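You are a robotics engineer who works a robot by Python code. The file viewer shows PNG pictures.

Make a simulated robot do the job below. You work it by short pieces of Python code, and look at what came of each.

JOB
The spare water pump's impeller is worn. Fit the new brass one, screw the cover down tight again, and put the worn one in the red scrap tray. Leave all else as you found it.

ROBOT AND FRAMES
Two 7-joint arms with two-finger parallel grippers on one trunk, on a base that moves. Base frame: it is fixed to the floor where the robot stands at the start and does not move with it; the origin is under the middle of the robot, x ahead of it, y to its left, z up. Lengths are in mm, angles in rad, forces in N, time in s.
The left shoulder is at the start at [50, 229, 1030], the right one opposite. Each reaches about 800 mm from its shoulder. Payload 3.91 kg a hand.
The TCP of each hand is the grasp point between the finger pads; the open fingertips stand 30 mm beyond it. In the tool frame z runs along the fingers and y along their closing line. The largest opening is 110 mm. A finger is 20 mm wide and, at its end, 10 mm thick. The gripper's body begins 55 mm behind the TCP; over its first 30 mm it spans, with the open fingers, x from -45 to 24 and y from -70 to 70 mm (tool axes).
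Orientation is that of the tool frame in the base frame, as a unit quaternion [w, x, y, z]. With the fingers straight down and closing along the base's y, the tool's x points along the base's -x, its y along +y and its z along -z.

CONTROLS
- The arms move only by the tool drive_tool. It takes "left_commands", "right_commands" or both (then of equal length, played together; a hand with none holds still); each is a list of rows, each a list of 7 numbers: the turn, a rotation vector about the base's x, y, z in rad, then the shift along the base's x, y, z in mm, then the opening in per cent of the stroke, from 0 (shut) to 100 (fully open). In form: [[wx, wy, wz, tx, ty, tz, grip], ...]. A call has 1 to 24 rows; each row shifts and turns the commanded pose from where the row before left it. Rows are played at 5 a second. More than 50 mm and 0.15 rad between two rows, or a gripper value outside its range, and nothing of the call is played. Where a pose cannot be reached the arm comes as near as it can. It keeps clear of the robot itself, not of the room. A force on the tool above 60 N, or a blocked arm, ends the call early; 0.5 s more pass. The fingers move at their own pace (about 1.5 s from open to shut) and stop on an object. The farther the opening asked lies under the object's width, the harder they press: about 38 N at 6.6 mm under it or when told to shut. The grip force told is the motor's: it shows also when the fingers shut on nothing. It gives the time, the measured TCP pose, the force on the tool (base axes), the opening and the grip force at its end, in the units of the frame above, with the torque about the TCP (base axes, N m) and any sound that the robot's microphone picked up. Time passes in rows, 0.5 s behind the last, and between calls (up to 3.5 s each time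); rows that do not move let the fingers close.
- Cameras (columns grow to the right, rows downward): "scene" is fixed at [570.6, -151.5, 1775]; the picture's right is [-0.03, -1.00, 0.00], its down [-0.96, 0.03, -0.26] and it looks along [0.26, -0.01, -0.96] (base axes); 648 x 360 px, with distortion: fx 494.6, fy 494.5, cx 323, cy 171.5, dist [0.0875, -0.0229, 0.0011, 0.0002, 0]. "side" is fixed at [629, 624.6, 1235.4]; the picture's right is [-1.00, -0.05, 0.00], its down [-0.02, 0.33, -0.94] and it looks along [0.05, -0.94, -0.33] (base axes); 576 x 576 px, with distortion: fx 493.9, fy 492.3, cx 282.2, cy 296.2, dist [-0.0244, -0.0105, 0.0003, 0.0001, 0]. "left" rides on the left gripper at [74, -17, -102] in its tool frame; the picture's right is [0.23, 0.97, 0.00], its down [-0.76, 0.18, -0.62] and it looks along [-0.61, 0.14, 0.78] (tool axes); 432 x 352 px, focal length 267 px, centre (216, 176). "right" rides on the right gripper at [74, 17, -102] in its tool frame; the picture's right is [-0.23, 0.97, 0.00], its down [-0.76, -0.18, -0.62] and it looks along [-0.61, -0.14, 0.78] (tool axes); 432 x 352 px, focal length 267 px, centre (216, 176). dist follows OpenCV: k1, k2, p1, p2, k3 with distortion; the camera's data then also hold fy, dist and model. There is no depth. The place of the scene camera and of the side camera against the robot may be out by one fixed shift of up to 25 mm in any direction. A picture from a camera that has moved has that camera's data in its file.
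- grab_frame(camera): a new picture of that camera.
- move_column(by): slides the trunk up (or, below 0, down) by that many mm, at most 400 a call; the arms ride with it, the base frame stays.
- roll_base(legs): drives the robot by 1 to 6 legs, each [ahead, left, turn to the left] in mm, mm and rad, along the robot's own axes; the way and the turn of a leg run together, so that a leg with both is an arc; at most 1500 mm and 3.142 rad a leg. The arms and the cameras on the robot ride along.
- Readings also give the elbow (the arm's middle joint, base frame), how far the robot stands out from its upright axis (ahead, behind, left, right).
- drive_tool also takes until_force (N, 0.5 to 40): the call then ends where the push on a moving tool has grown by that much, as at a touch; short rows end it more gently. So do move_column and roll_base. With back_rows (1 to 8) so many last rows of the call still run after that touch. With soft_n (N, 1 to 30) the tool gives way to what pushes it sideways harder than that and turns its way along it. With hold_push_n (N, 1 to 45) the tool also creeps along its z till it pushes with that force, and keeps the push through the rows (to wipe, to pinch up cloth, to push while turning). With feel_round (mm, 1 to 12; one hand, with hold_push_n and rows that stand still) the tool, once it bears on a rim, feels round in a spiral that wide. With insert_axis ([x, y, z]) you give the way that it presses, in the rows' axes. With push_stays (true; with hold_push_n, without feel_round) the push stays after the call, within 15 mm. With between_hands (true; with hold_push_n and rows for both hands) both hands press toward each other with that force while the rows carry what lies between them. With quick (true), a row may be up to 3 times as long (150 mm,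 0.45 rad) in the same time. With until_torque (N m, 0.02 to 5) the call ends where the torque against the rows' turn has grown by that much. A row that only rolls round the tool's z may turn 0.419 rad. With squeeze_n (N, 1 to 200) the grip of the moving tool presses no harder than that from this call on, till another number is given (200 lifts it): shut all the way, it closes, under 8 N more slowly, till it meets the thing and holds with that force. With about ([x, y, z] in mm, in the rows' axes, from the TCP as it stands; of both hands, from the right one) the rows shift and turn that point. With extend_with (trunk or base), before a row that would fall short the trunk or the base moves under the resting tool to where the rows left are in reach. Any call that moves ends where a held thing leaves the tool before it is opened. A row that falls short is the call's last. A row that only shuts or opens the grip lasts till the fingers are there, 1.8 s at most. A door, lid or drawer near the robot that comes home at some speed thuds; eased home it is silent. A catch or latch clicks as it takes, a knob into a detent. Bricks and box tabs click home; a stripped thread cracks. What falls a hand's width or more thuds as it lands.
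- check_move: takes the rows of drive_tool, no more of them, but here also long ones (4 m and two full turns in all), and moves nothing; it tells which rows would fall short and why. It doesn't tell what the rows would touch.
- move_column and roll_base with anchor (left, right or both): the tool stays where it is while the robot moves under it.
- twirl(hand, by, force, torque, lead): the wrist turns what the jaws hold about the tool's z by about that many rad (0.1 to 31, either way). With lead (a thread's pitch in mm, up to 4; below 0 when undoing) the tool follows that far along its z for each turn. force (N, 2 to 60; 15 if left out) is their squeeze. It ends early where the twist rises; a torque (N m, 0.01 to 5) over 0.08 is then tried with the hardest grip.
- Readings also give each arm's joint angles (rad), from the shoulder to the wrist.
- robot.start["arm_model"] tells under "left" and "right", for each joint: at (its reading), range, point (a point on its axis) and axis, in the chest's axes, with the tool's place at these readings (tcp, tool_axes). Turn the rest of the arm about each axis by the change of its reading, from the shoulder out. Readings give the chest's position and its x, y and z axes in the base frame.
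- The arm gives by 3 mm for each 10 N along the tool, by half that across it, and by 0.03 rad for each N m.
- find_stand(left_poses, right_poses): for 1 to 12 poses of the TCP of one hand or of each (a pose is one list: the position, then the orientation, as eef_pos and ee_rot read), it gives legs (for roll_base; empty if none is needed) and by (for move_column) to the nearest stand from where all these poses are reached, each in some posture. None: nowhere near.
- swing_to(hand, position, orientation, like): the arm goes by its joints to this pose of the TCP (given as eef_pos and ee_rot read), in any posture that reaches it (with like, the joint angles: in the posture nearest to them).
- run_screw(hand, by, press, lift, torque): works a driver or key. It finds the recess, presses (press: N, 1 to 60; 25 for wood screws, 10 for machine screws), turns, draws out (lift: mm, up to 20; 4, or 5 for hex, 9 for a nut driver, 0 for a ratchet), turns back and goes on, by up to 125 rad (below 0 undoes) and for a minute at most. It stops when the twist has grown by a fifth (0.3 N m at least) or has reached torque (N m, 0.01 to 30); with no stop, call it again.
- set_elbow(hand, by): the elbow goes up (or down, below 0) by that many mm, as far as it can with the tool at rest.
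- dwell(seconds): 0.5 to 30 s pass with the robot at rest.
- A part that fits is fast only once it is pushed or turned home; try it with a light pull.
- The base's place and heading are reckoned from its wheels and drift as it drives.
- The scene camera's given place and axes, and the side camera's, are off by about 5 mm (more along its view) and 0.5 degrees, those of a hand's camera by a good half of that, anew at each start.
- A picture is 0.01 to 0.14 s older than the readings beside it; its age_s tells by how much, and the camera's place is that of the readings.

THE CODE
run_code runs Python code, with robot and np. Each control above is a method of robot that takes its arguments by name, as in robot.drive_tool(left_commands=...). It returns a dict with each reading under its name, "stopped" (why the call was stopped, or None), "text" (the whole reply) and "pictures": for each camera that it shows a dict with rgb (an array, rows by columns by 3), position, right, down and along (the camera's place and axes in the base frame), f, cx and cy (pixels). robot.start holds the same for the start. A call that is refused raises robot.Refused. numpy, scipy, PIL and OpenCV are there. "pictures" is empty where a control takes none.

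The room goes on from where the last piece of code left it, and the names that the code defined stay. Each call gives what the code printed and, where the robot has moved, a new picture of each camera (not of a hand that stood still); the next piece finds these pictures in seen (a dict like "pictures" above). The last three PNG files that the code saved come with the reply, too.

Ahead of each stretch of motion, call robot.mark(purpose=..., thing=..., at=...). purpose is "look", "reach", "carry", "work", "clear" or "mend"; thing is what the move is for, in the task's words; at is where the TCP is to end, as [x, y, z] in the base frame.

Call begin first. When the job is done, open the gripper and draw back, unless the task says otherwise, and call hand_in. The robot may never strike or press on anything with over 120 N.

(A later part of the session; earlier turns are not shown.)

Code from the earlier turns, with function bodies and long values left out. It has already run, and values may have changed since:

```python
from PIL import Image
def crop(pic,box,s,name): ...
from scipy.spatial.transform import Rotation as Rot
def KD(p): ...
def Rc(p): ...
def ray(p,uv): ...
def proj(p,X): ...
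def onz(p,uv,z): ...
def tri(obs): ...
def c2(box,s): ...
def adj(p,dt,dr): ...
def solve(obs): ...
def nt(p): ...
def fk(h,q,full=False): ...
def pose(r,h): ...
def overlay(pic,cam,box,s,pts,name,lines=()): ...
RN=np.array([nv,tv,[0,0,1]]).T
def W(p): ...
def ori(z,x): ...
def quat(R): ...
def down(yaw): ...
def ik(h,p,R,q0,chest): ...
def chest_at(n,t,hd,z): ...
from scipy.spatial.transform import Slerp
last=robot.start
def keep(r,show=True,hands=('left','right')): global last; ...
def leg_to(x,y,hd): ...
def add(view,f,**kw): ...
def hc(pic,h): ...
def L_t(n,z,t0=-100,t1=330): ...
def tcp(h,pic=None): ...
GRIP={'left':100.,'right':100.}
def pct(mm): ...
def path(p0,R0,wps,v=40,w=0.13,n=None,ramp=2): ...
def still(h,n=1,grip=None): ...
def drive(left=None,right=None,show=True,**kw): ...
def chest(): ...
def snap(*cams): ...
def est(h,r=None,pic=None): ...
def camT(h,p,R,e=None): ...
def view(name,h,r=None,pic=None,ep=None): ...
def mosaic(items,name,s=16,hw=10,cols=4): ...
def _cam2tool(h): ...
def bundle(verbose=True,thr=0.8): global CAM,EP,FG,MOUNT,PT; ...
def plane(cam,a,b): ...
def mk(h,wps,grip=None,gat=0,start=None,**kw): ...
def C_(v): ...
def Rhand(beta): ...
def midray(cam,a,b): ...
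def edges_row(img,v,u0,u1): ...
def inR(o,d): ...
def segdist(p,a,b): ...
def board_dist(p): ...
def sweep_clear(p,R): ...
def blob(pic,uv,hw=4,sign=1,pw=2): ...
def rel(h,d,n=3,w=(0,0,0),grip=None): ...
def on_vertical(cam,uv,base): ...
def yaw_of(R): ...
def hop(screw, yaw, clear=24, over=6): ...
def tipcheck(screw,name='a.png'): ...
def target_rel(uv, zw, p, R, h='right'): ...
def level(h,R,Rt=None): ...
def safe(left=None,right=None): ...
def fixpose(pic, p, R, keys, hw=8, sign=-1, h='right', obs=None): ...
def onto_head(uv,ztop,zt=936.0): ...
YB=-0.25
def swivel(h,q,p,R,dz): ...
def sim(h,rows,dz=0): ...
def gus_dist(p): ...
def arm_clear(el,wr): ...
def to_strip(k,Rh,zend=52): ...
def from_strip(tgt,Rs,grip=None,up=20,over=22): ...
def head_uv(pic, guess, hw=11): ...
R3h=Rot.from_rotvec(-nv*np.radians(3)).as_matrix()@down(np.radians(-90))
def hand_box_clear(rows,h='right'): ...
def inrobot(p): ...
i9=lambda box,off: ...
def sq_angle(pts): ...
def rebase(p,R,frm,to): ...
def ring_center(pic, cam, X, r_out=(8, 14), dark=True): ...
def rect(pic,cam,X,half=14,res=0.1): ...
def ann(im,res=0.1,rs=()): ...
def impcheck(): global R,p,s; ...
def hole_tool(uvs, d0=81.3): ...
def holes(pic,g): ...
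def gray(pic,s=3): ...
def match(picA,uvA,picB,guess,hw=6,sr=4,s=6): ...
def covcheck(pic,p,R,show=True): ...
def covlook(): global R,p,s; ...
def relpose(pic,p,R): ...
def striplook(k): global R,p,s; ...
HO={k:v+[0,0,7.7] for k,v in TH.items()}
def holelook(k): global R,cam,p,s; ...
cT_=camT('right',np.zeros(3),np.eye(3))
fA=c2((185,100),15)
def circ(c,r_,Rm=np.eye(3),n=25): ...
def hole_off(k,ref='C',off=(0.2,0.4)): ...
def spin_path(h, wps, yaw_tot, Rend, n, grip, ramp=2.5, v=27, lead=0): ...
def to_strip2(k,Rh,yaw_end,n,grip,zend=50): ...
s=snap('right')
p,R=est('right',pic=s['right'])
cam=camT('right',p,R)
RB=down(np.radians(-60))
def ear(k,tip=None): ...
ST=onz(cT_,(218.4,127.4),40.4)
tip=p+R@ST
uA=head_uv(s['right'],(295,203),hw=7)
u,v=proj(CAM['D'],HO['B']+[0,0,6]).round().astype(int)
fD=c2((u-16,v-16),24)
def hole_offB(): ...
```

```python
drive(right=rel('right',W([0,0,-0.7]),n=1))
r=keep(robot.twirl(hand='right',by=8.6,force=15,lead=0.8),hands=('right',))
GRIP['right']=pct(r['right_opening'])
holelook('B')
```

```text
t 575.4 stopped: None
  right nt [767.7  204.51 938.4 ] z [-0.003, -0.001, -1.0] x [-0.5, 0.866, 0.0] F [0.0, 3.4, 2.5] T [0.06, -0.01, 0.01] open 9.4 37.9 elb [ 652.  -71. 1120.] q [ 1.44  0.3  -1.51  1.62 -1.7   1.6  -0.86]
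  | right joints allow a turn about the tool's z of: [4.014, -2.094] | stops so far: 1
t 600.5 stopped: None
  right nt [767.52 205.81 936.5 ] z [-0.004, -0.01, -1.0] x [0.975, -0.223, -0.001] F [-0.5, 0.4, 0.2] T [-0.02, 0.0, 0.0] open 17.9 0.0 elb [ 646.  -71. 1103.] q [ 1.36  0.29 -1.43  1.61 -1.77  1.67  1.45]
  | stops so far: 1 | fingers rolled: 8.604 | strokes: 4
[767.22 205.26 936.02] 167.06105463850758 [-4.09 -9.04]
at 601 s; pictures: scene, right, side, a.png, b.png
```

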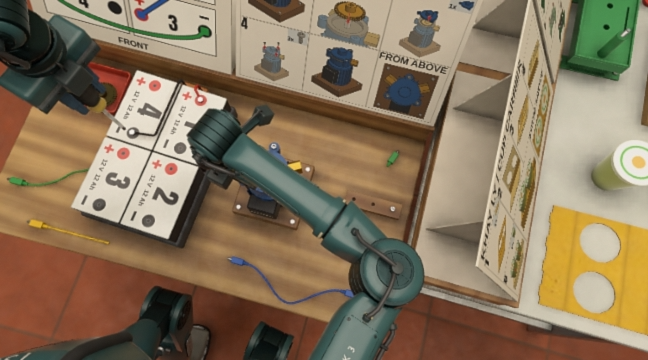

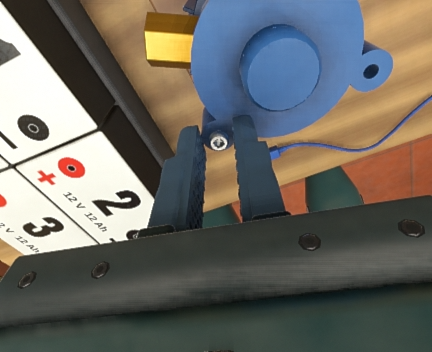

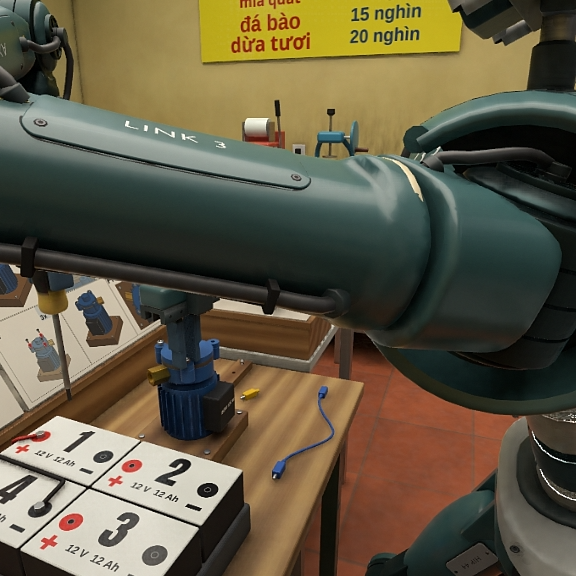

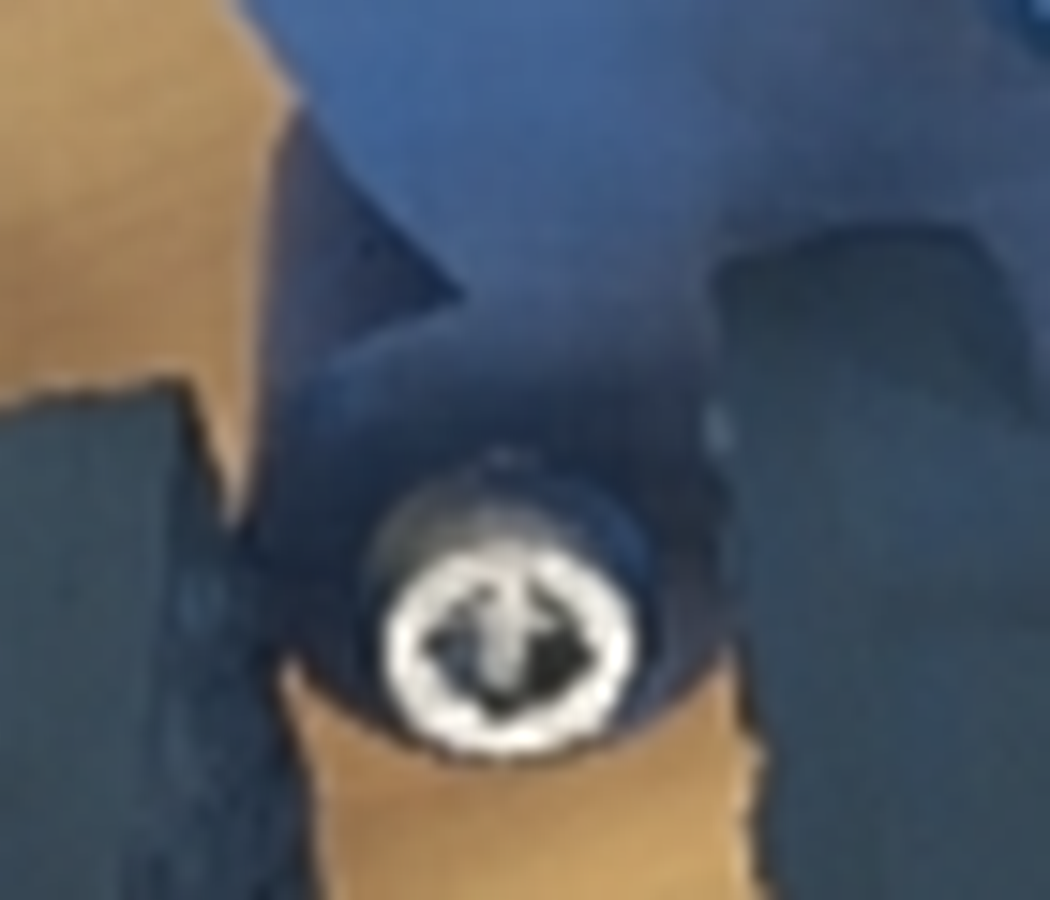

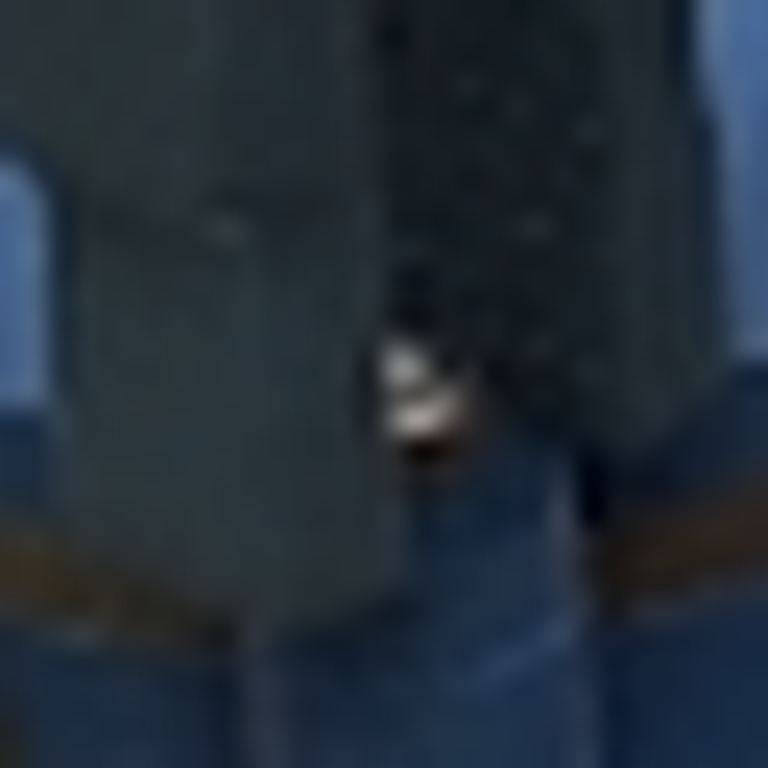

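```python
print(RN.T@R3h)
p,R=est('right'); goal=PT['h3']-R3h[:,2]*49
wps=[p+[0,0,14],p+[0,0,34],W([796,60,965]),W([816,-38,850]),goal]
tot=(np.radians(-90)-yaw_of(R))%(2*np.pi)
rows=spin_path('right',wps,tot,R3h,18,pct(20))
print(len(rows),max(np.linalg.norm(r_[:3]) for r_ in rows),safe(right=rows),sim('right',rows),hand_box_clear(rows))
pp,RR=est('right')
for r_ in rows:
    pp=pp+r_[3:6]; RR=Rot.from_rotvec(r_[:3]).as_matrix()@RR; print(nt(pp).round(),round(np.degrees(yaw_of(RR))),'cam',nt(pp+RR@[95,17,-102]).round())
rows2=rows+rel('right',R3h[:,2]*17,n=3); print(hand_box_clear(rows2))
```

```text
[[-0.    1.    0.  ]
 [ 1.    0.   -0.05]
 [-0.05 -0.   -1.  ]]
18 0.10571127750344059 True min clearance to board 25, ik err 0.0, elbow [ 557. -200. 1083.] q [ 1.22  0.8  -1.56  1.36 -1.81  1.31 -1.04] 16.055793723404854
[767. 205. 941.] 170 cam [ 858.  173. 1043.]
[767. 205. 958.] 176 cam [ 861.  183. 1060.]
[768. 203. 970.] -178 cam [ 864.  192. 1072.]
[771. 187. 970.] -172 cam [ 867.  186. 1071.]
[776. 160. 969.] -166 cam [ 873.  169. 1071.]
[783. 127. 968.] -160 cam [ 878.  147. 1069.]
[789.  94. 967.] -154 cam [ 882.  124. 1068.]
[795.  66. 965.] -148 cam [ 884.  106. 1066.]
[799.  47. 961.] -141 cam [ 884.   96. 1061.]
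[803.  29. 947.] -135 cam [ 882.   87. 1047.]
[806.  13. 926.] -129 cam [ 880.   80. 1026.]
[810.  -2. 902.] -123 cam [ 876.   72. 1001.]
[813. -18. 877.] -117 cam [871.  63. 975.]
[815. -34. 854.] -111 cam [866.  53. 953.]
[817. -52. 836.] -105 cam [858.  40. 934.]
[817. -70. 818.] -99 cam [848.  26. 916.]
[816. -82. 808.] -93 cam [838.  17. 905.]
[816. -85. 804.] -90 cam [833.  15. 901.]
7.855003812216978
at 601 s; pictures: scene, side
```

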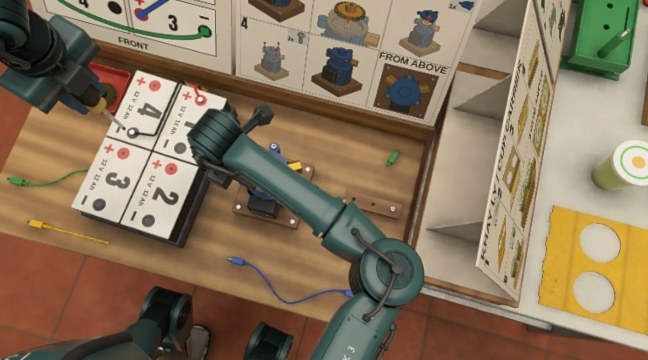

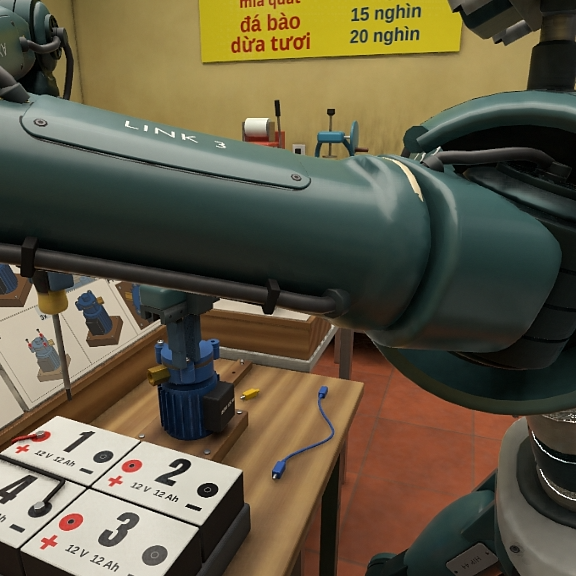

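```python
robot.mark(purpose='reach',thing='third cover screw',at=[float(x) for x in PT['h3']+[0,0,32]])
drive(right=rows)
striplook('h3')
cam=camT('right',p,R)
t=[ann(rect(s['right'],cam,np.r_[PT[k][:2],z],half=10,res=.05),res=.05,rs=(r_,)) for k,z,r_ in(('h2',755.3,3.6),('h3',762.8,4.75))]
Image.fromarray(np.hstack(t)).save('c.png')
```

```text
t 604.5 stopped: None
  right nt [815.08 -86.28 804.1 ] z [0.0, -0.05, -0.999] x [-0.001, 0.999, -0.05] F [0.1, -0.1, 1.0] T [0.01, -0.02, 0.0] open 19.6 0.0 elb [ 554. -202. 1084.] q [ 1.2   0.8  -1.54  1.36 -1.82  1.31 -1.05]
  | right joints allow a turn about the tool's z of: [4.014, -1.92] | stops so far: 1
[815.01 -86.27 803.9 ] -89.91203638611059
at 605 s; pictures: scene, right, side, a.png, b.png, c.png
```

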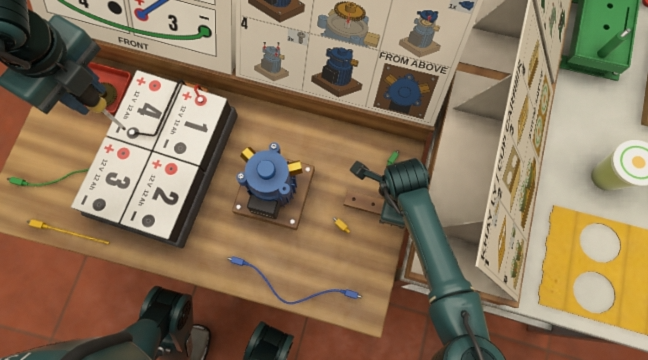

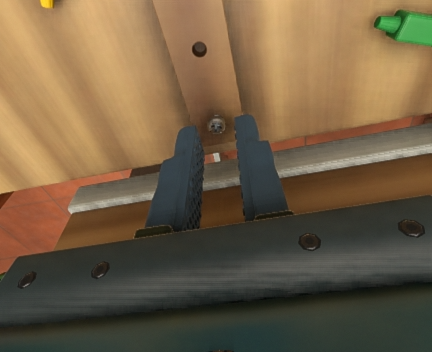

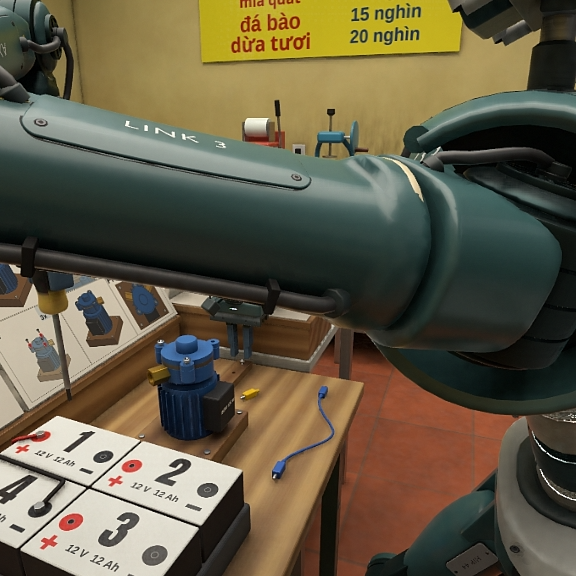

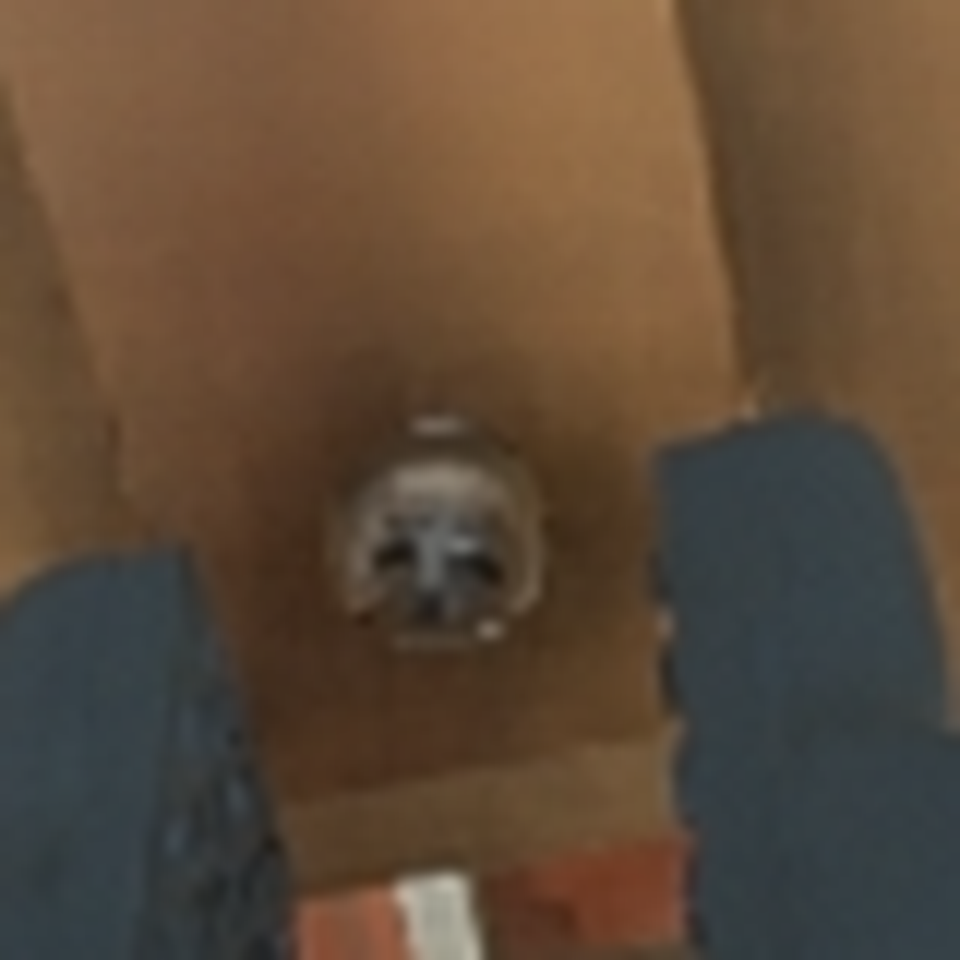

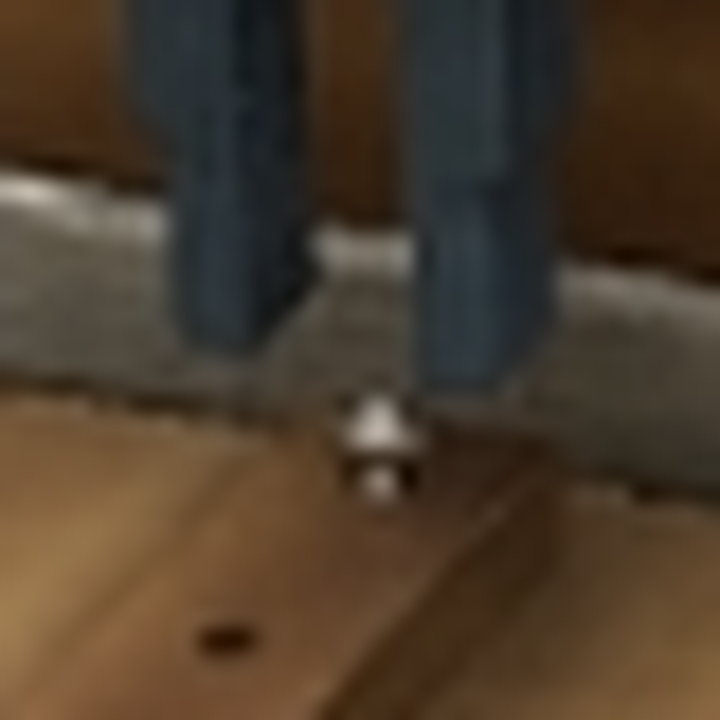

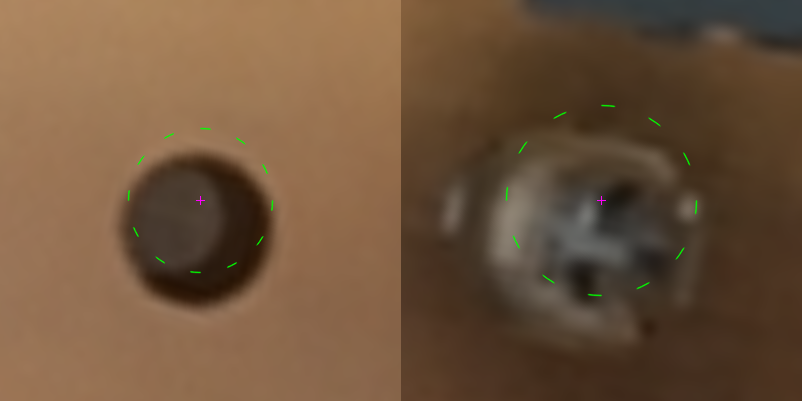

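```python
hd=onz(cam,c2((180,80),12)(435,562),762.8); d=hd-R@[0.2,YB,24.9]-p; print(nt(hd),nt(d))
drive(right=rel('right',d*[.9,.9,0]+[0,0,-7],n=2)+rel('right',[0,0,d[2]+7],n=3))
s=snap('right'); p,R=est('right',pic=s['right']); cam=camT('right',p,R); print(nt(p))
overlay(s['right'],cam,(190,112,246,168),16,[],'a.png',[circ(p+R@[0,YB,p[2]-762.8],4.75,np.eye(3))])
```

```text
[813.6  -87.92 762.8 ] [ -1.16  -0.6  -16.22]
t 605.8 stopped: None
  right nt [815.12 -87.1  786.5 ] z [-0.003, -0.05, -0.999] x [0.0, 0.999, -0.05] F [0.1, -0.2, -0.2] T [0.02, 0.03, 0.01] open 19.6 0.0 elb [ 558. -197. 1073.] q [ 1.18  0.79 -1.55  1.34 -1.83  1.28 -1.05]
  | right joints allow a turn about the tool's z of: [4.189, -1.92] | stops so far: 1
[814.82 -86.84 787.13]
at 606 s; pictures: scene, right, side, a.png
```

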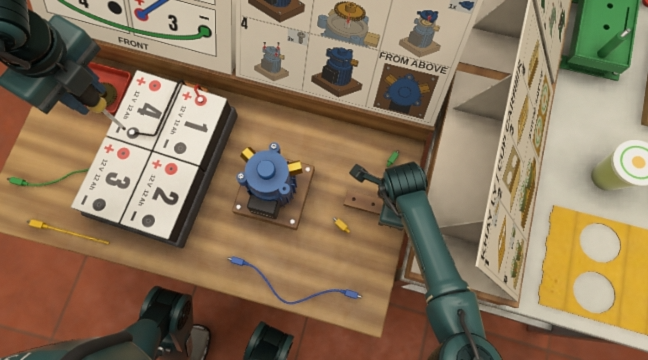

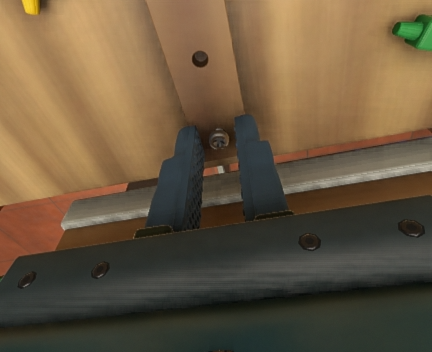

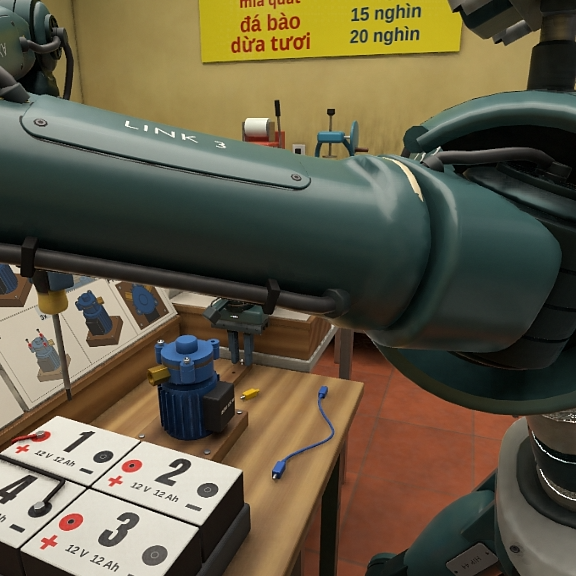

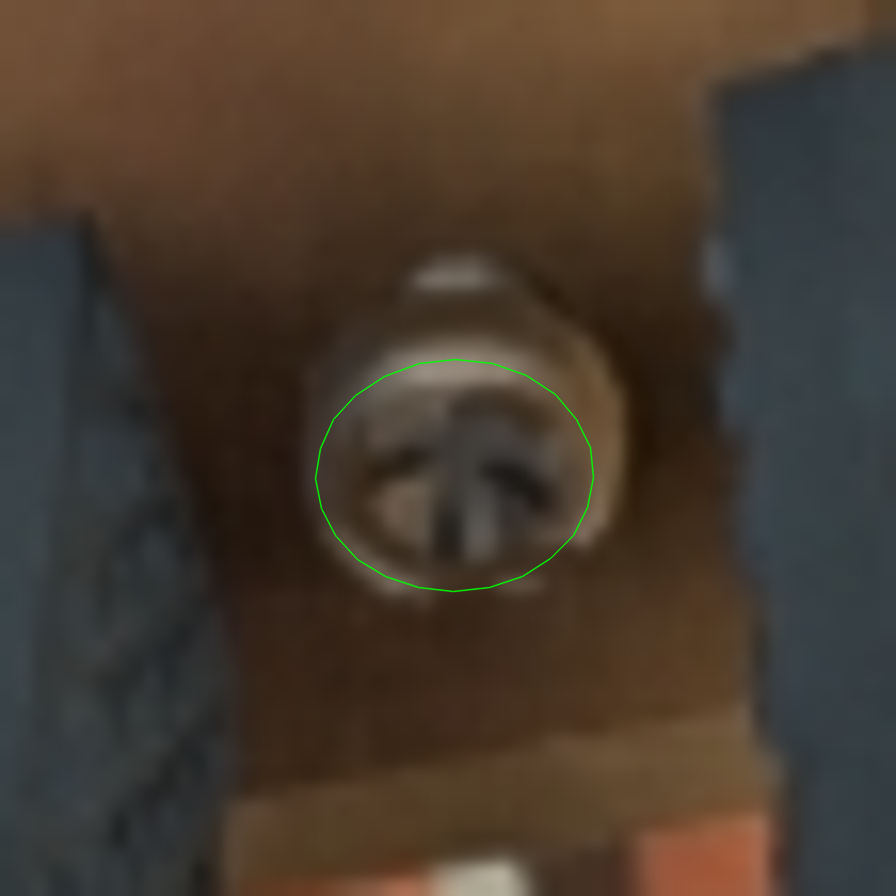

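```python
drive(right=still('right',1,0))
assert 8.5<last['right_opening']<10.6
tgt=W([767.8,122.6,949.0])
robot.mark(purpose='carry',thing='third cover screw into the near-right hole',at=[float(x) for x in W([767.4,123.1,938])])
p,R=est('right'); sl_=Slerp([0,1],Rot.from_matrix([R,RB]))
w=[(p+W([0,.5,20]),R),(W([816,-45,855]),sl_(.08).as_matrix()),(W([792,45,955]),sl_(.6).as_matrix()),(tgt+W([1,-8,22]),RB),(tgt+[0,0,10],RB),(tgt,RB)]
rows=mk('right',w,v=34,w=.135,ramp=2.5)
print(len(rows),sim('right',rows),hand_box_clear(rows))
assert safe(right=rows)
drive(right=rows)
holelook('C')
Image.fromarray(ear('C')).save('c.png')
```

```text
t 606.6 stopped: None
  right nt [815.22 -87.07 786.4 ] z [-0.003, -0.05, -0.999] x [0.0, 0.999, -0.05] F [0.0, -0.3, 1.3] T [0.0, 0.05, 0.02] open 9.3 38.0 elb [ 558. -197. 1073.] q [ 1.18  0.78 -1.55  1.33 -1.83  1.28 -1.05]
  | right joints allow a turn about the tool's z of: [4.189, -1.92] | stops so far: 1
12 min clearance to board 21, ik err 0.0, elbow [ 619. -139. 1128.] q [ 1.43  0.54 -1.47  1.74 -1.68  1.62 -0.97] 8.02416065751212
t 609.4 stopped: None
  right nt [766.52 121.37 951.  ] z [0.004, 0.0, -1.0] x [-0.5, 0.866, -0.002] F [0.2, -0.1, 1.1] T [0.03, 0.01, -0.01] open 9.3 37.9 elb [ 619. -138. 1129.] q [ 1.44  0.54 -1.48  1.75 -1.68  1.61 -0.97]
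  | right joints allow a turn about the tool's z of: [4.014, -1.92] | stops so far: 1
[767.16 121.92 951.21] -60.04077308355029 [4.51 0.51]
at 609 s; pictures: scene, right, side, a.png, b.png, c.png
```

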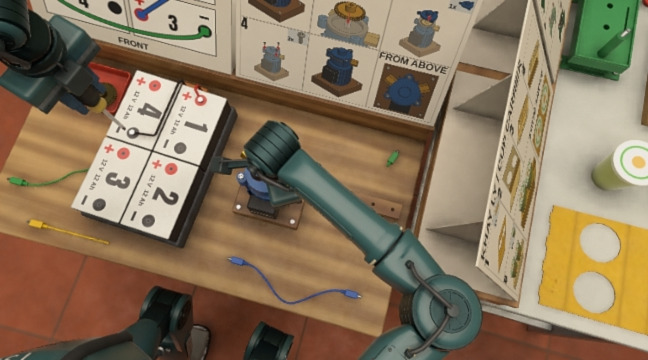

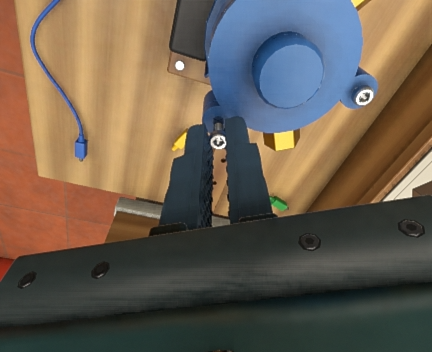

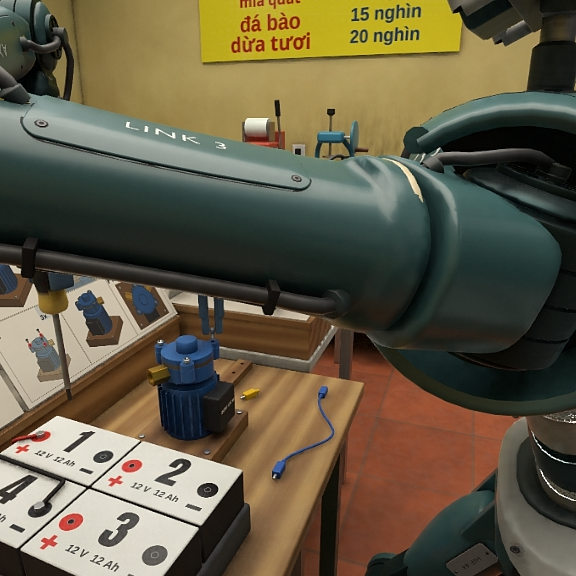

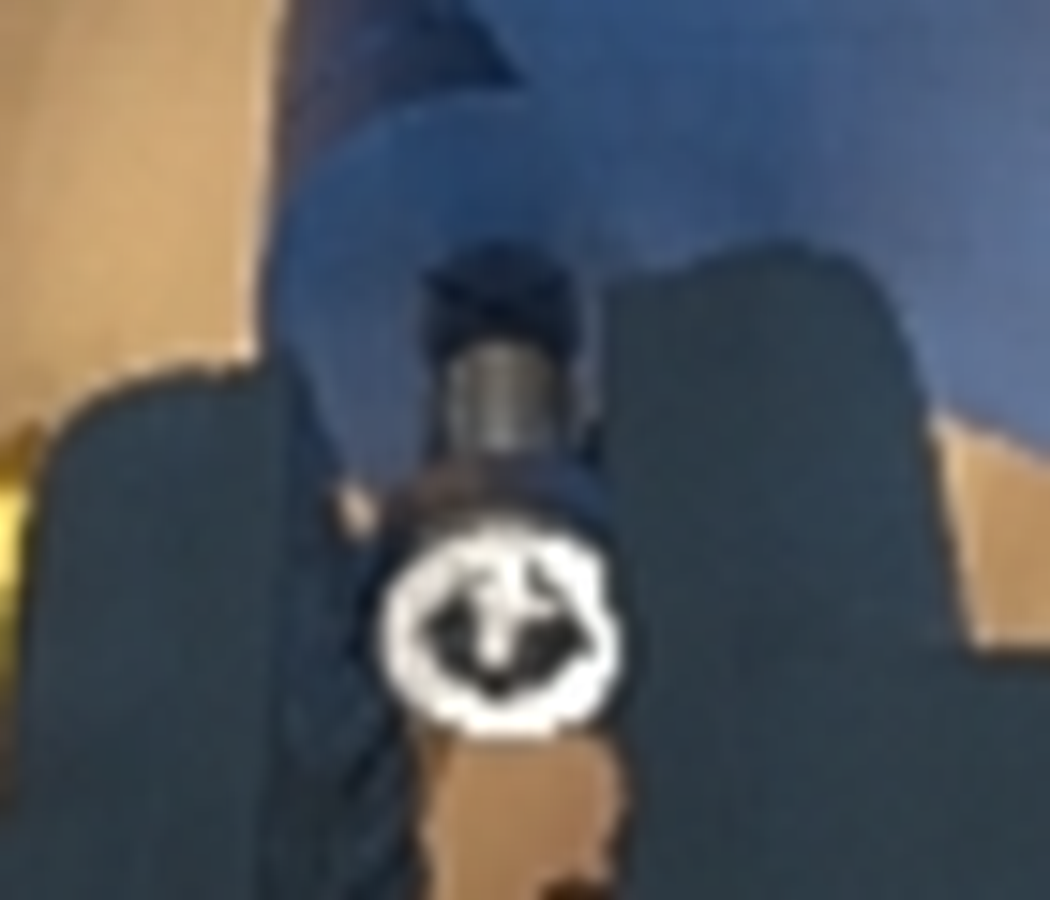

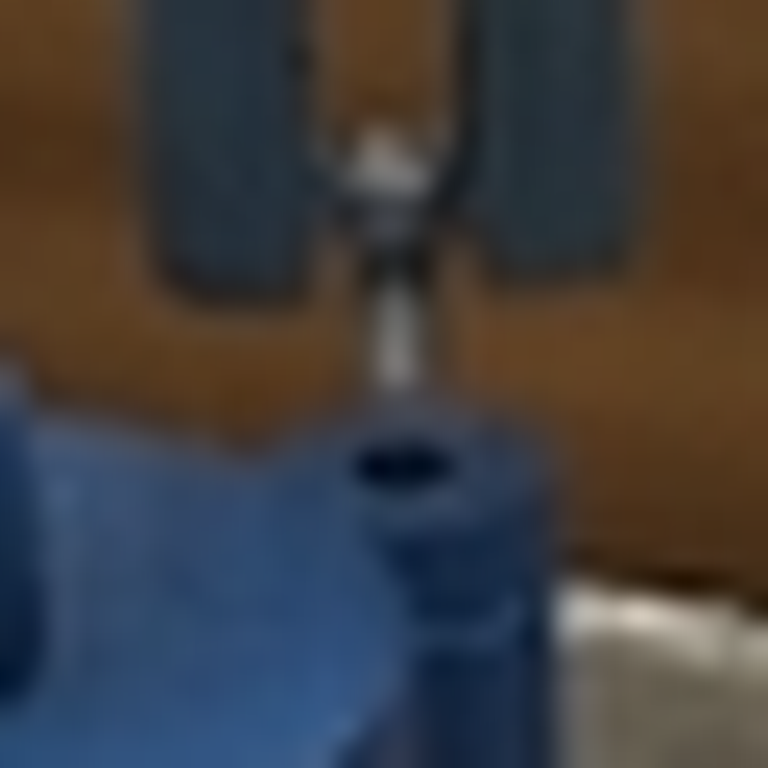

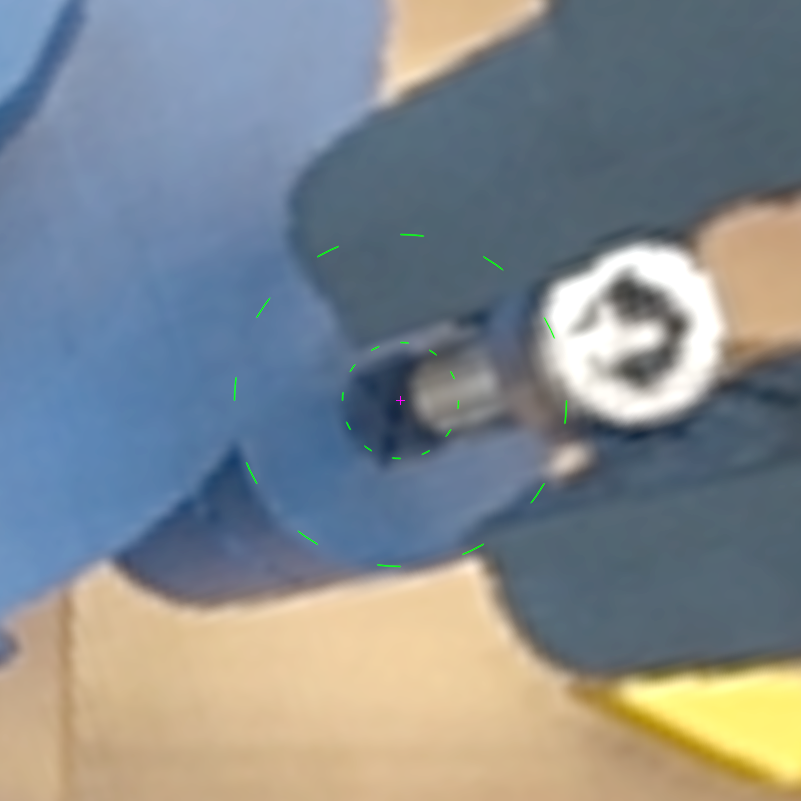

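```python
print('head',onz(cT_,fA(503,632),24.2)); ST=onz(cT_,(fA(500,0)[0],fA(0,335)[1]+3.55),40.6); print('tip',ST)
hC=onz(cam,fA(501,314),905.4); print('hole',nt(hC))
uA=head_uv(s['right'],(364,97),hw=10); A0=onz(cam,uA,912.3); print('A',nt(A0))
tip=p+R@ST; d=hC-tip; print(nt(d))
def hole_offC():
    uA=head_uv(s['right'],proj(cam,A0),hw=10); dd=onz(cam,uA,912.3)-A0
    tip=p+R@ST; aim=hC+dd; print('ref off',nt(dd),'tip - aim',nt(tip-aim))
    g_=s['right']['rgb'].astype(float); g2=np.clip((g_/255)**.55*300-20,0,255).astype(np.uint8)
    overlay({'rgb':g2},cam,(198,106,238,152),22,[aim],'a.png',[circ(aim,3.5),circ(aim,10),circ(tip,2.5,R)]); return aim-tip
drive(right=rel('right',d*[.8,.8,0]+[0,0,d[2]+1.3],n=2))
holelook('C'); d=hole_offC()
```

```text
head [-0.11 -0.2  24.2 ]
tip [ 1.03  0.   40.6 ]
hole [766.75 123.4  905.4 ]
A [837.72 163.57 912.3 ]
[-0.09  0.56 -5.21]
t 610.1 stopped: None
  right nt [767.71 123.3  945.6 ] z [0.004, 0.0, -1.0] x [-0.5, 0.866, -0.002] F [-0.4, 0.4, 0.8] T [0.0, 0.01, 0.01] open 9.3 38.0 elb [ 618. -138. 1126.] q [ 1.44  0.54 -1.48  1.74 -1.68  1.61 -0.97]
  | right joints allow a turn about the tool's z of: [4.014, -1.92] | stops so far: 1
[767.76 123.55 945.79] -60.082390046871545 [ 2.78 -0.11]
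ref off [-0.42  0.43  0.  ] tip - aim [ 1.04  0.61 -0.21]
at 610 s; pictures: scene, right, side, b.png, a.png
```

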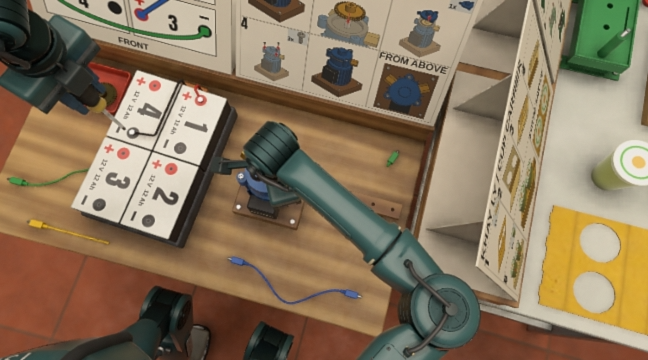

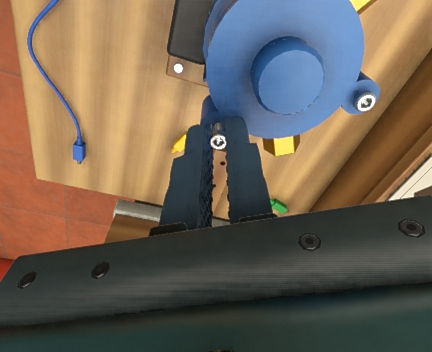

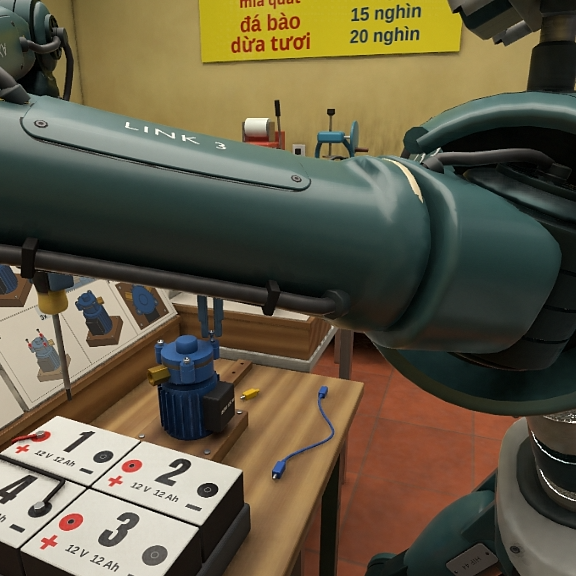

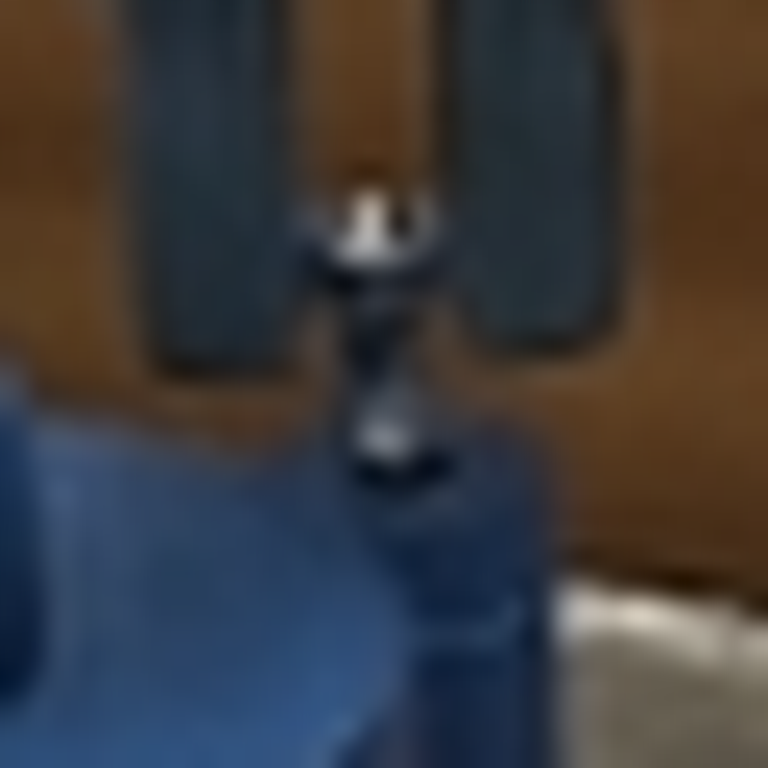

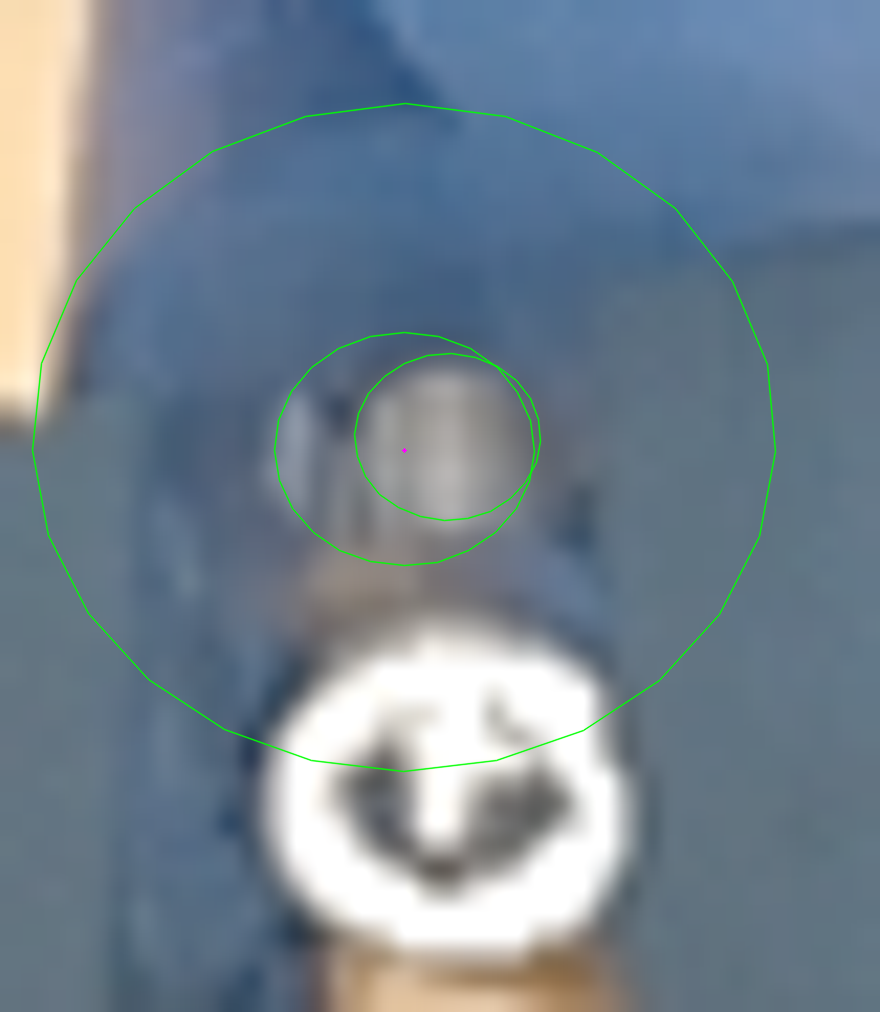

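```python
robot.mark(purpose='work',thing='start the third cover screw in its thread',at=[float(x) for x in W([767.2,123.1,938])])
drive(right=rel('right',W([-0.6,-0.4,0]),n=1)+still('right',1)+rel('right',W([0,0,-9.2]),n=6),until_force=3)
holelook('C'); d=hole_offC()
```

```text
t 611.9 stopped: None
  right nt [766.06 122.9  937.8 ] z [0.007, 0.002, -1.0] x [-0.5, 0.866, -0.002] F [-0.4, -0.6, 2.7] T [-0.02, 0.03, -0.03] open 9.3 38.0 elb [ 618. -141. 1122.] q [ 1.42  0.54 -1.49  1.74 -1.7   1.59 -0.97]
  | right joints allow a turn about the tool's z of: [4.014, -1.92] | stops so far: 1
[766.54 122.57 938.17] -60.06074151695646 [ 5.92 -0.55]
ref off [ 0.24 -0.05  0.  ] tip - aim [-0.72  0.1  -7.83]
at 612 s; pictures: scene, right, side, b.png, a.png
```

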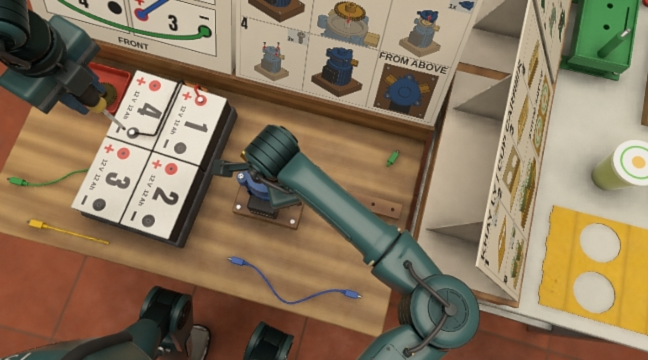

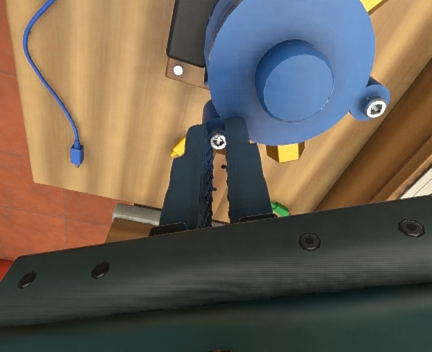

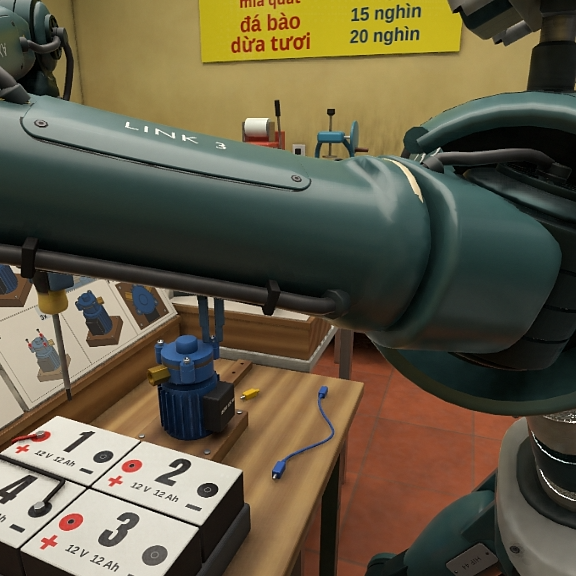

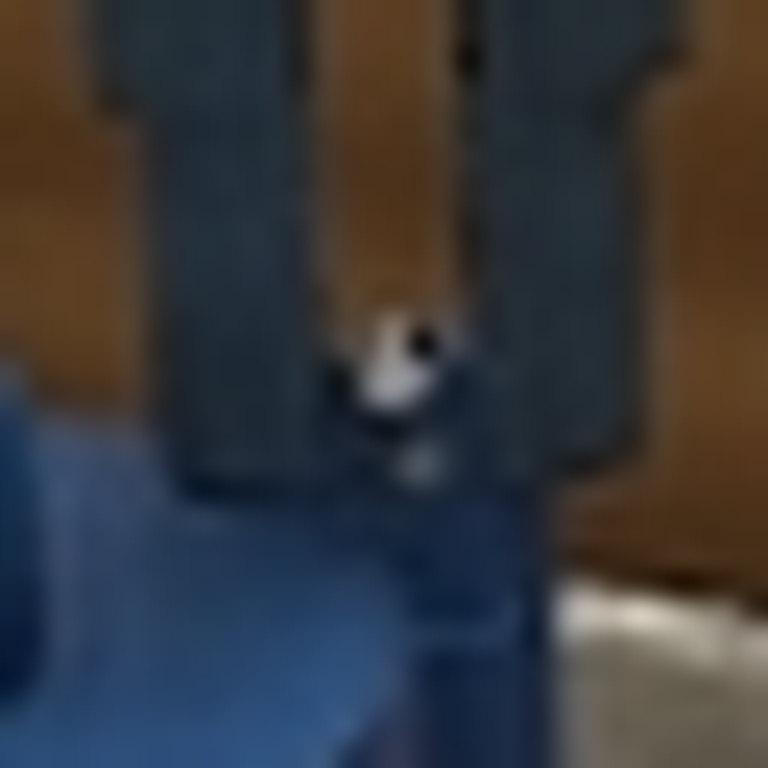

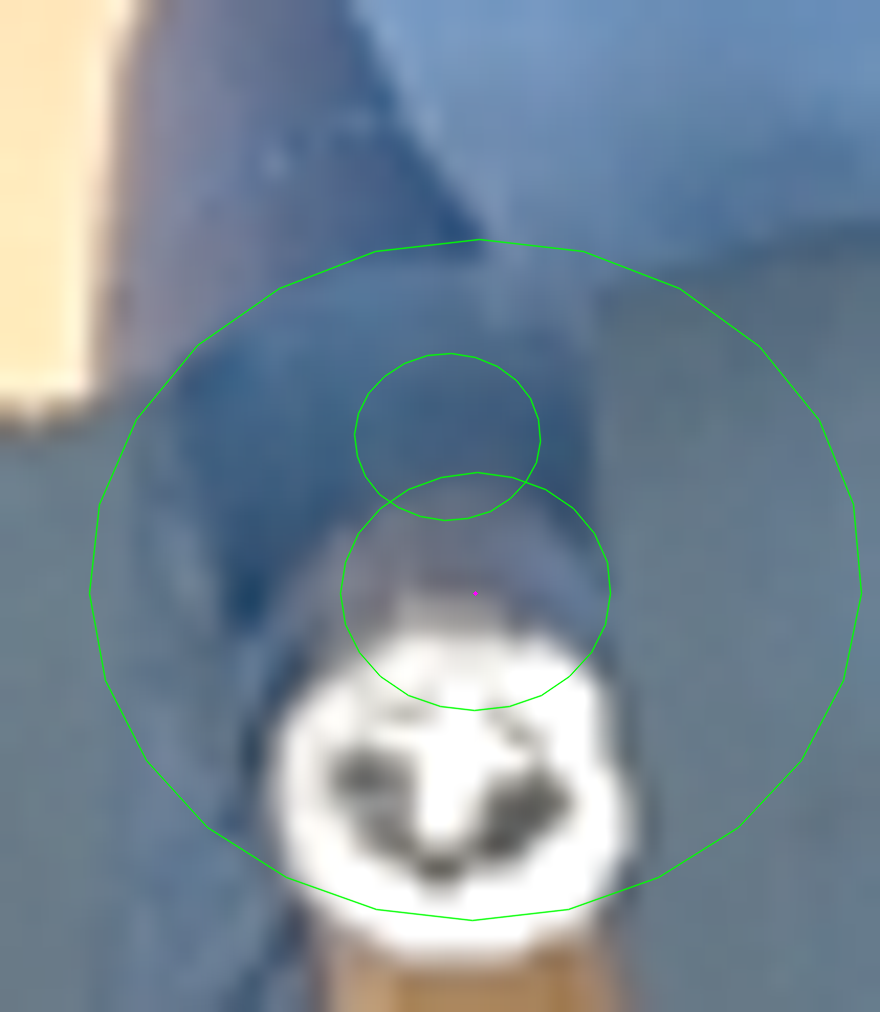

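```python
drive(right=rel('right',W([0.45,0.4,0.1]),n=1))
r=keep(robot.twirl(hand='right',by=8.6,force=15,lead=0.8),hands=('right',))
GRIP['right']=pct(r['right_opening'])
holelook('C')
```

```text
t 612.2 stopped: None
  right nt [766.06 122.9  937.8 ] z [0.006, -0.0, -1.0] x [-0.5, 0.866, -0.003] F [-0.3, -3.0, 2.6] T [-0.07, -0.03, 0.01] open 9.3 38.3 elb [ 618. -140. 1126.] q [ 1.42  0.54 -1.49  1.74 -1.7   1.59 -0.97]
  | right joints allow a turn about the tool's z of: [4.014, -1.92] | stops so far: 1
t 637.4 stopped: None
  right nt [767.15 123.76 936.7 ] z [0.014, -0.005, -1.0] x [0.975, -0.221, 0.015] F [0.0, 0.4, 0.4] T [-0.01, -0.01, 0.0] open 17.4 0.0 elb [ 615. -133. 1089.] q [ 1.29  0.52 -1.33  1.75 -1.81  1.7   1.33]
  | stops so far: 1 | fingers rolled: 8.604 | strokes: 4
[766.71 123.36 936.4 ] 167.18525404250497 [13.77 -4.88]
at 637 s; pictures: scene, right, side, a.png, b.png
```

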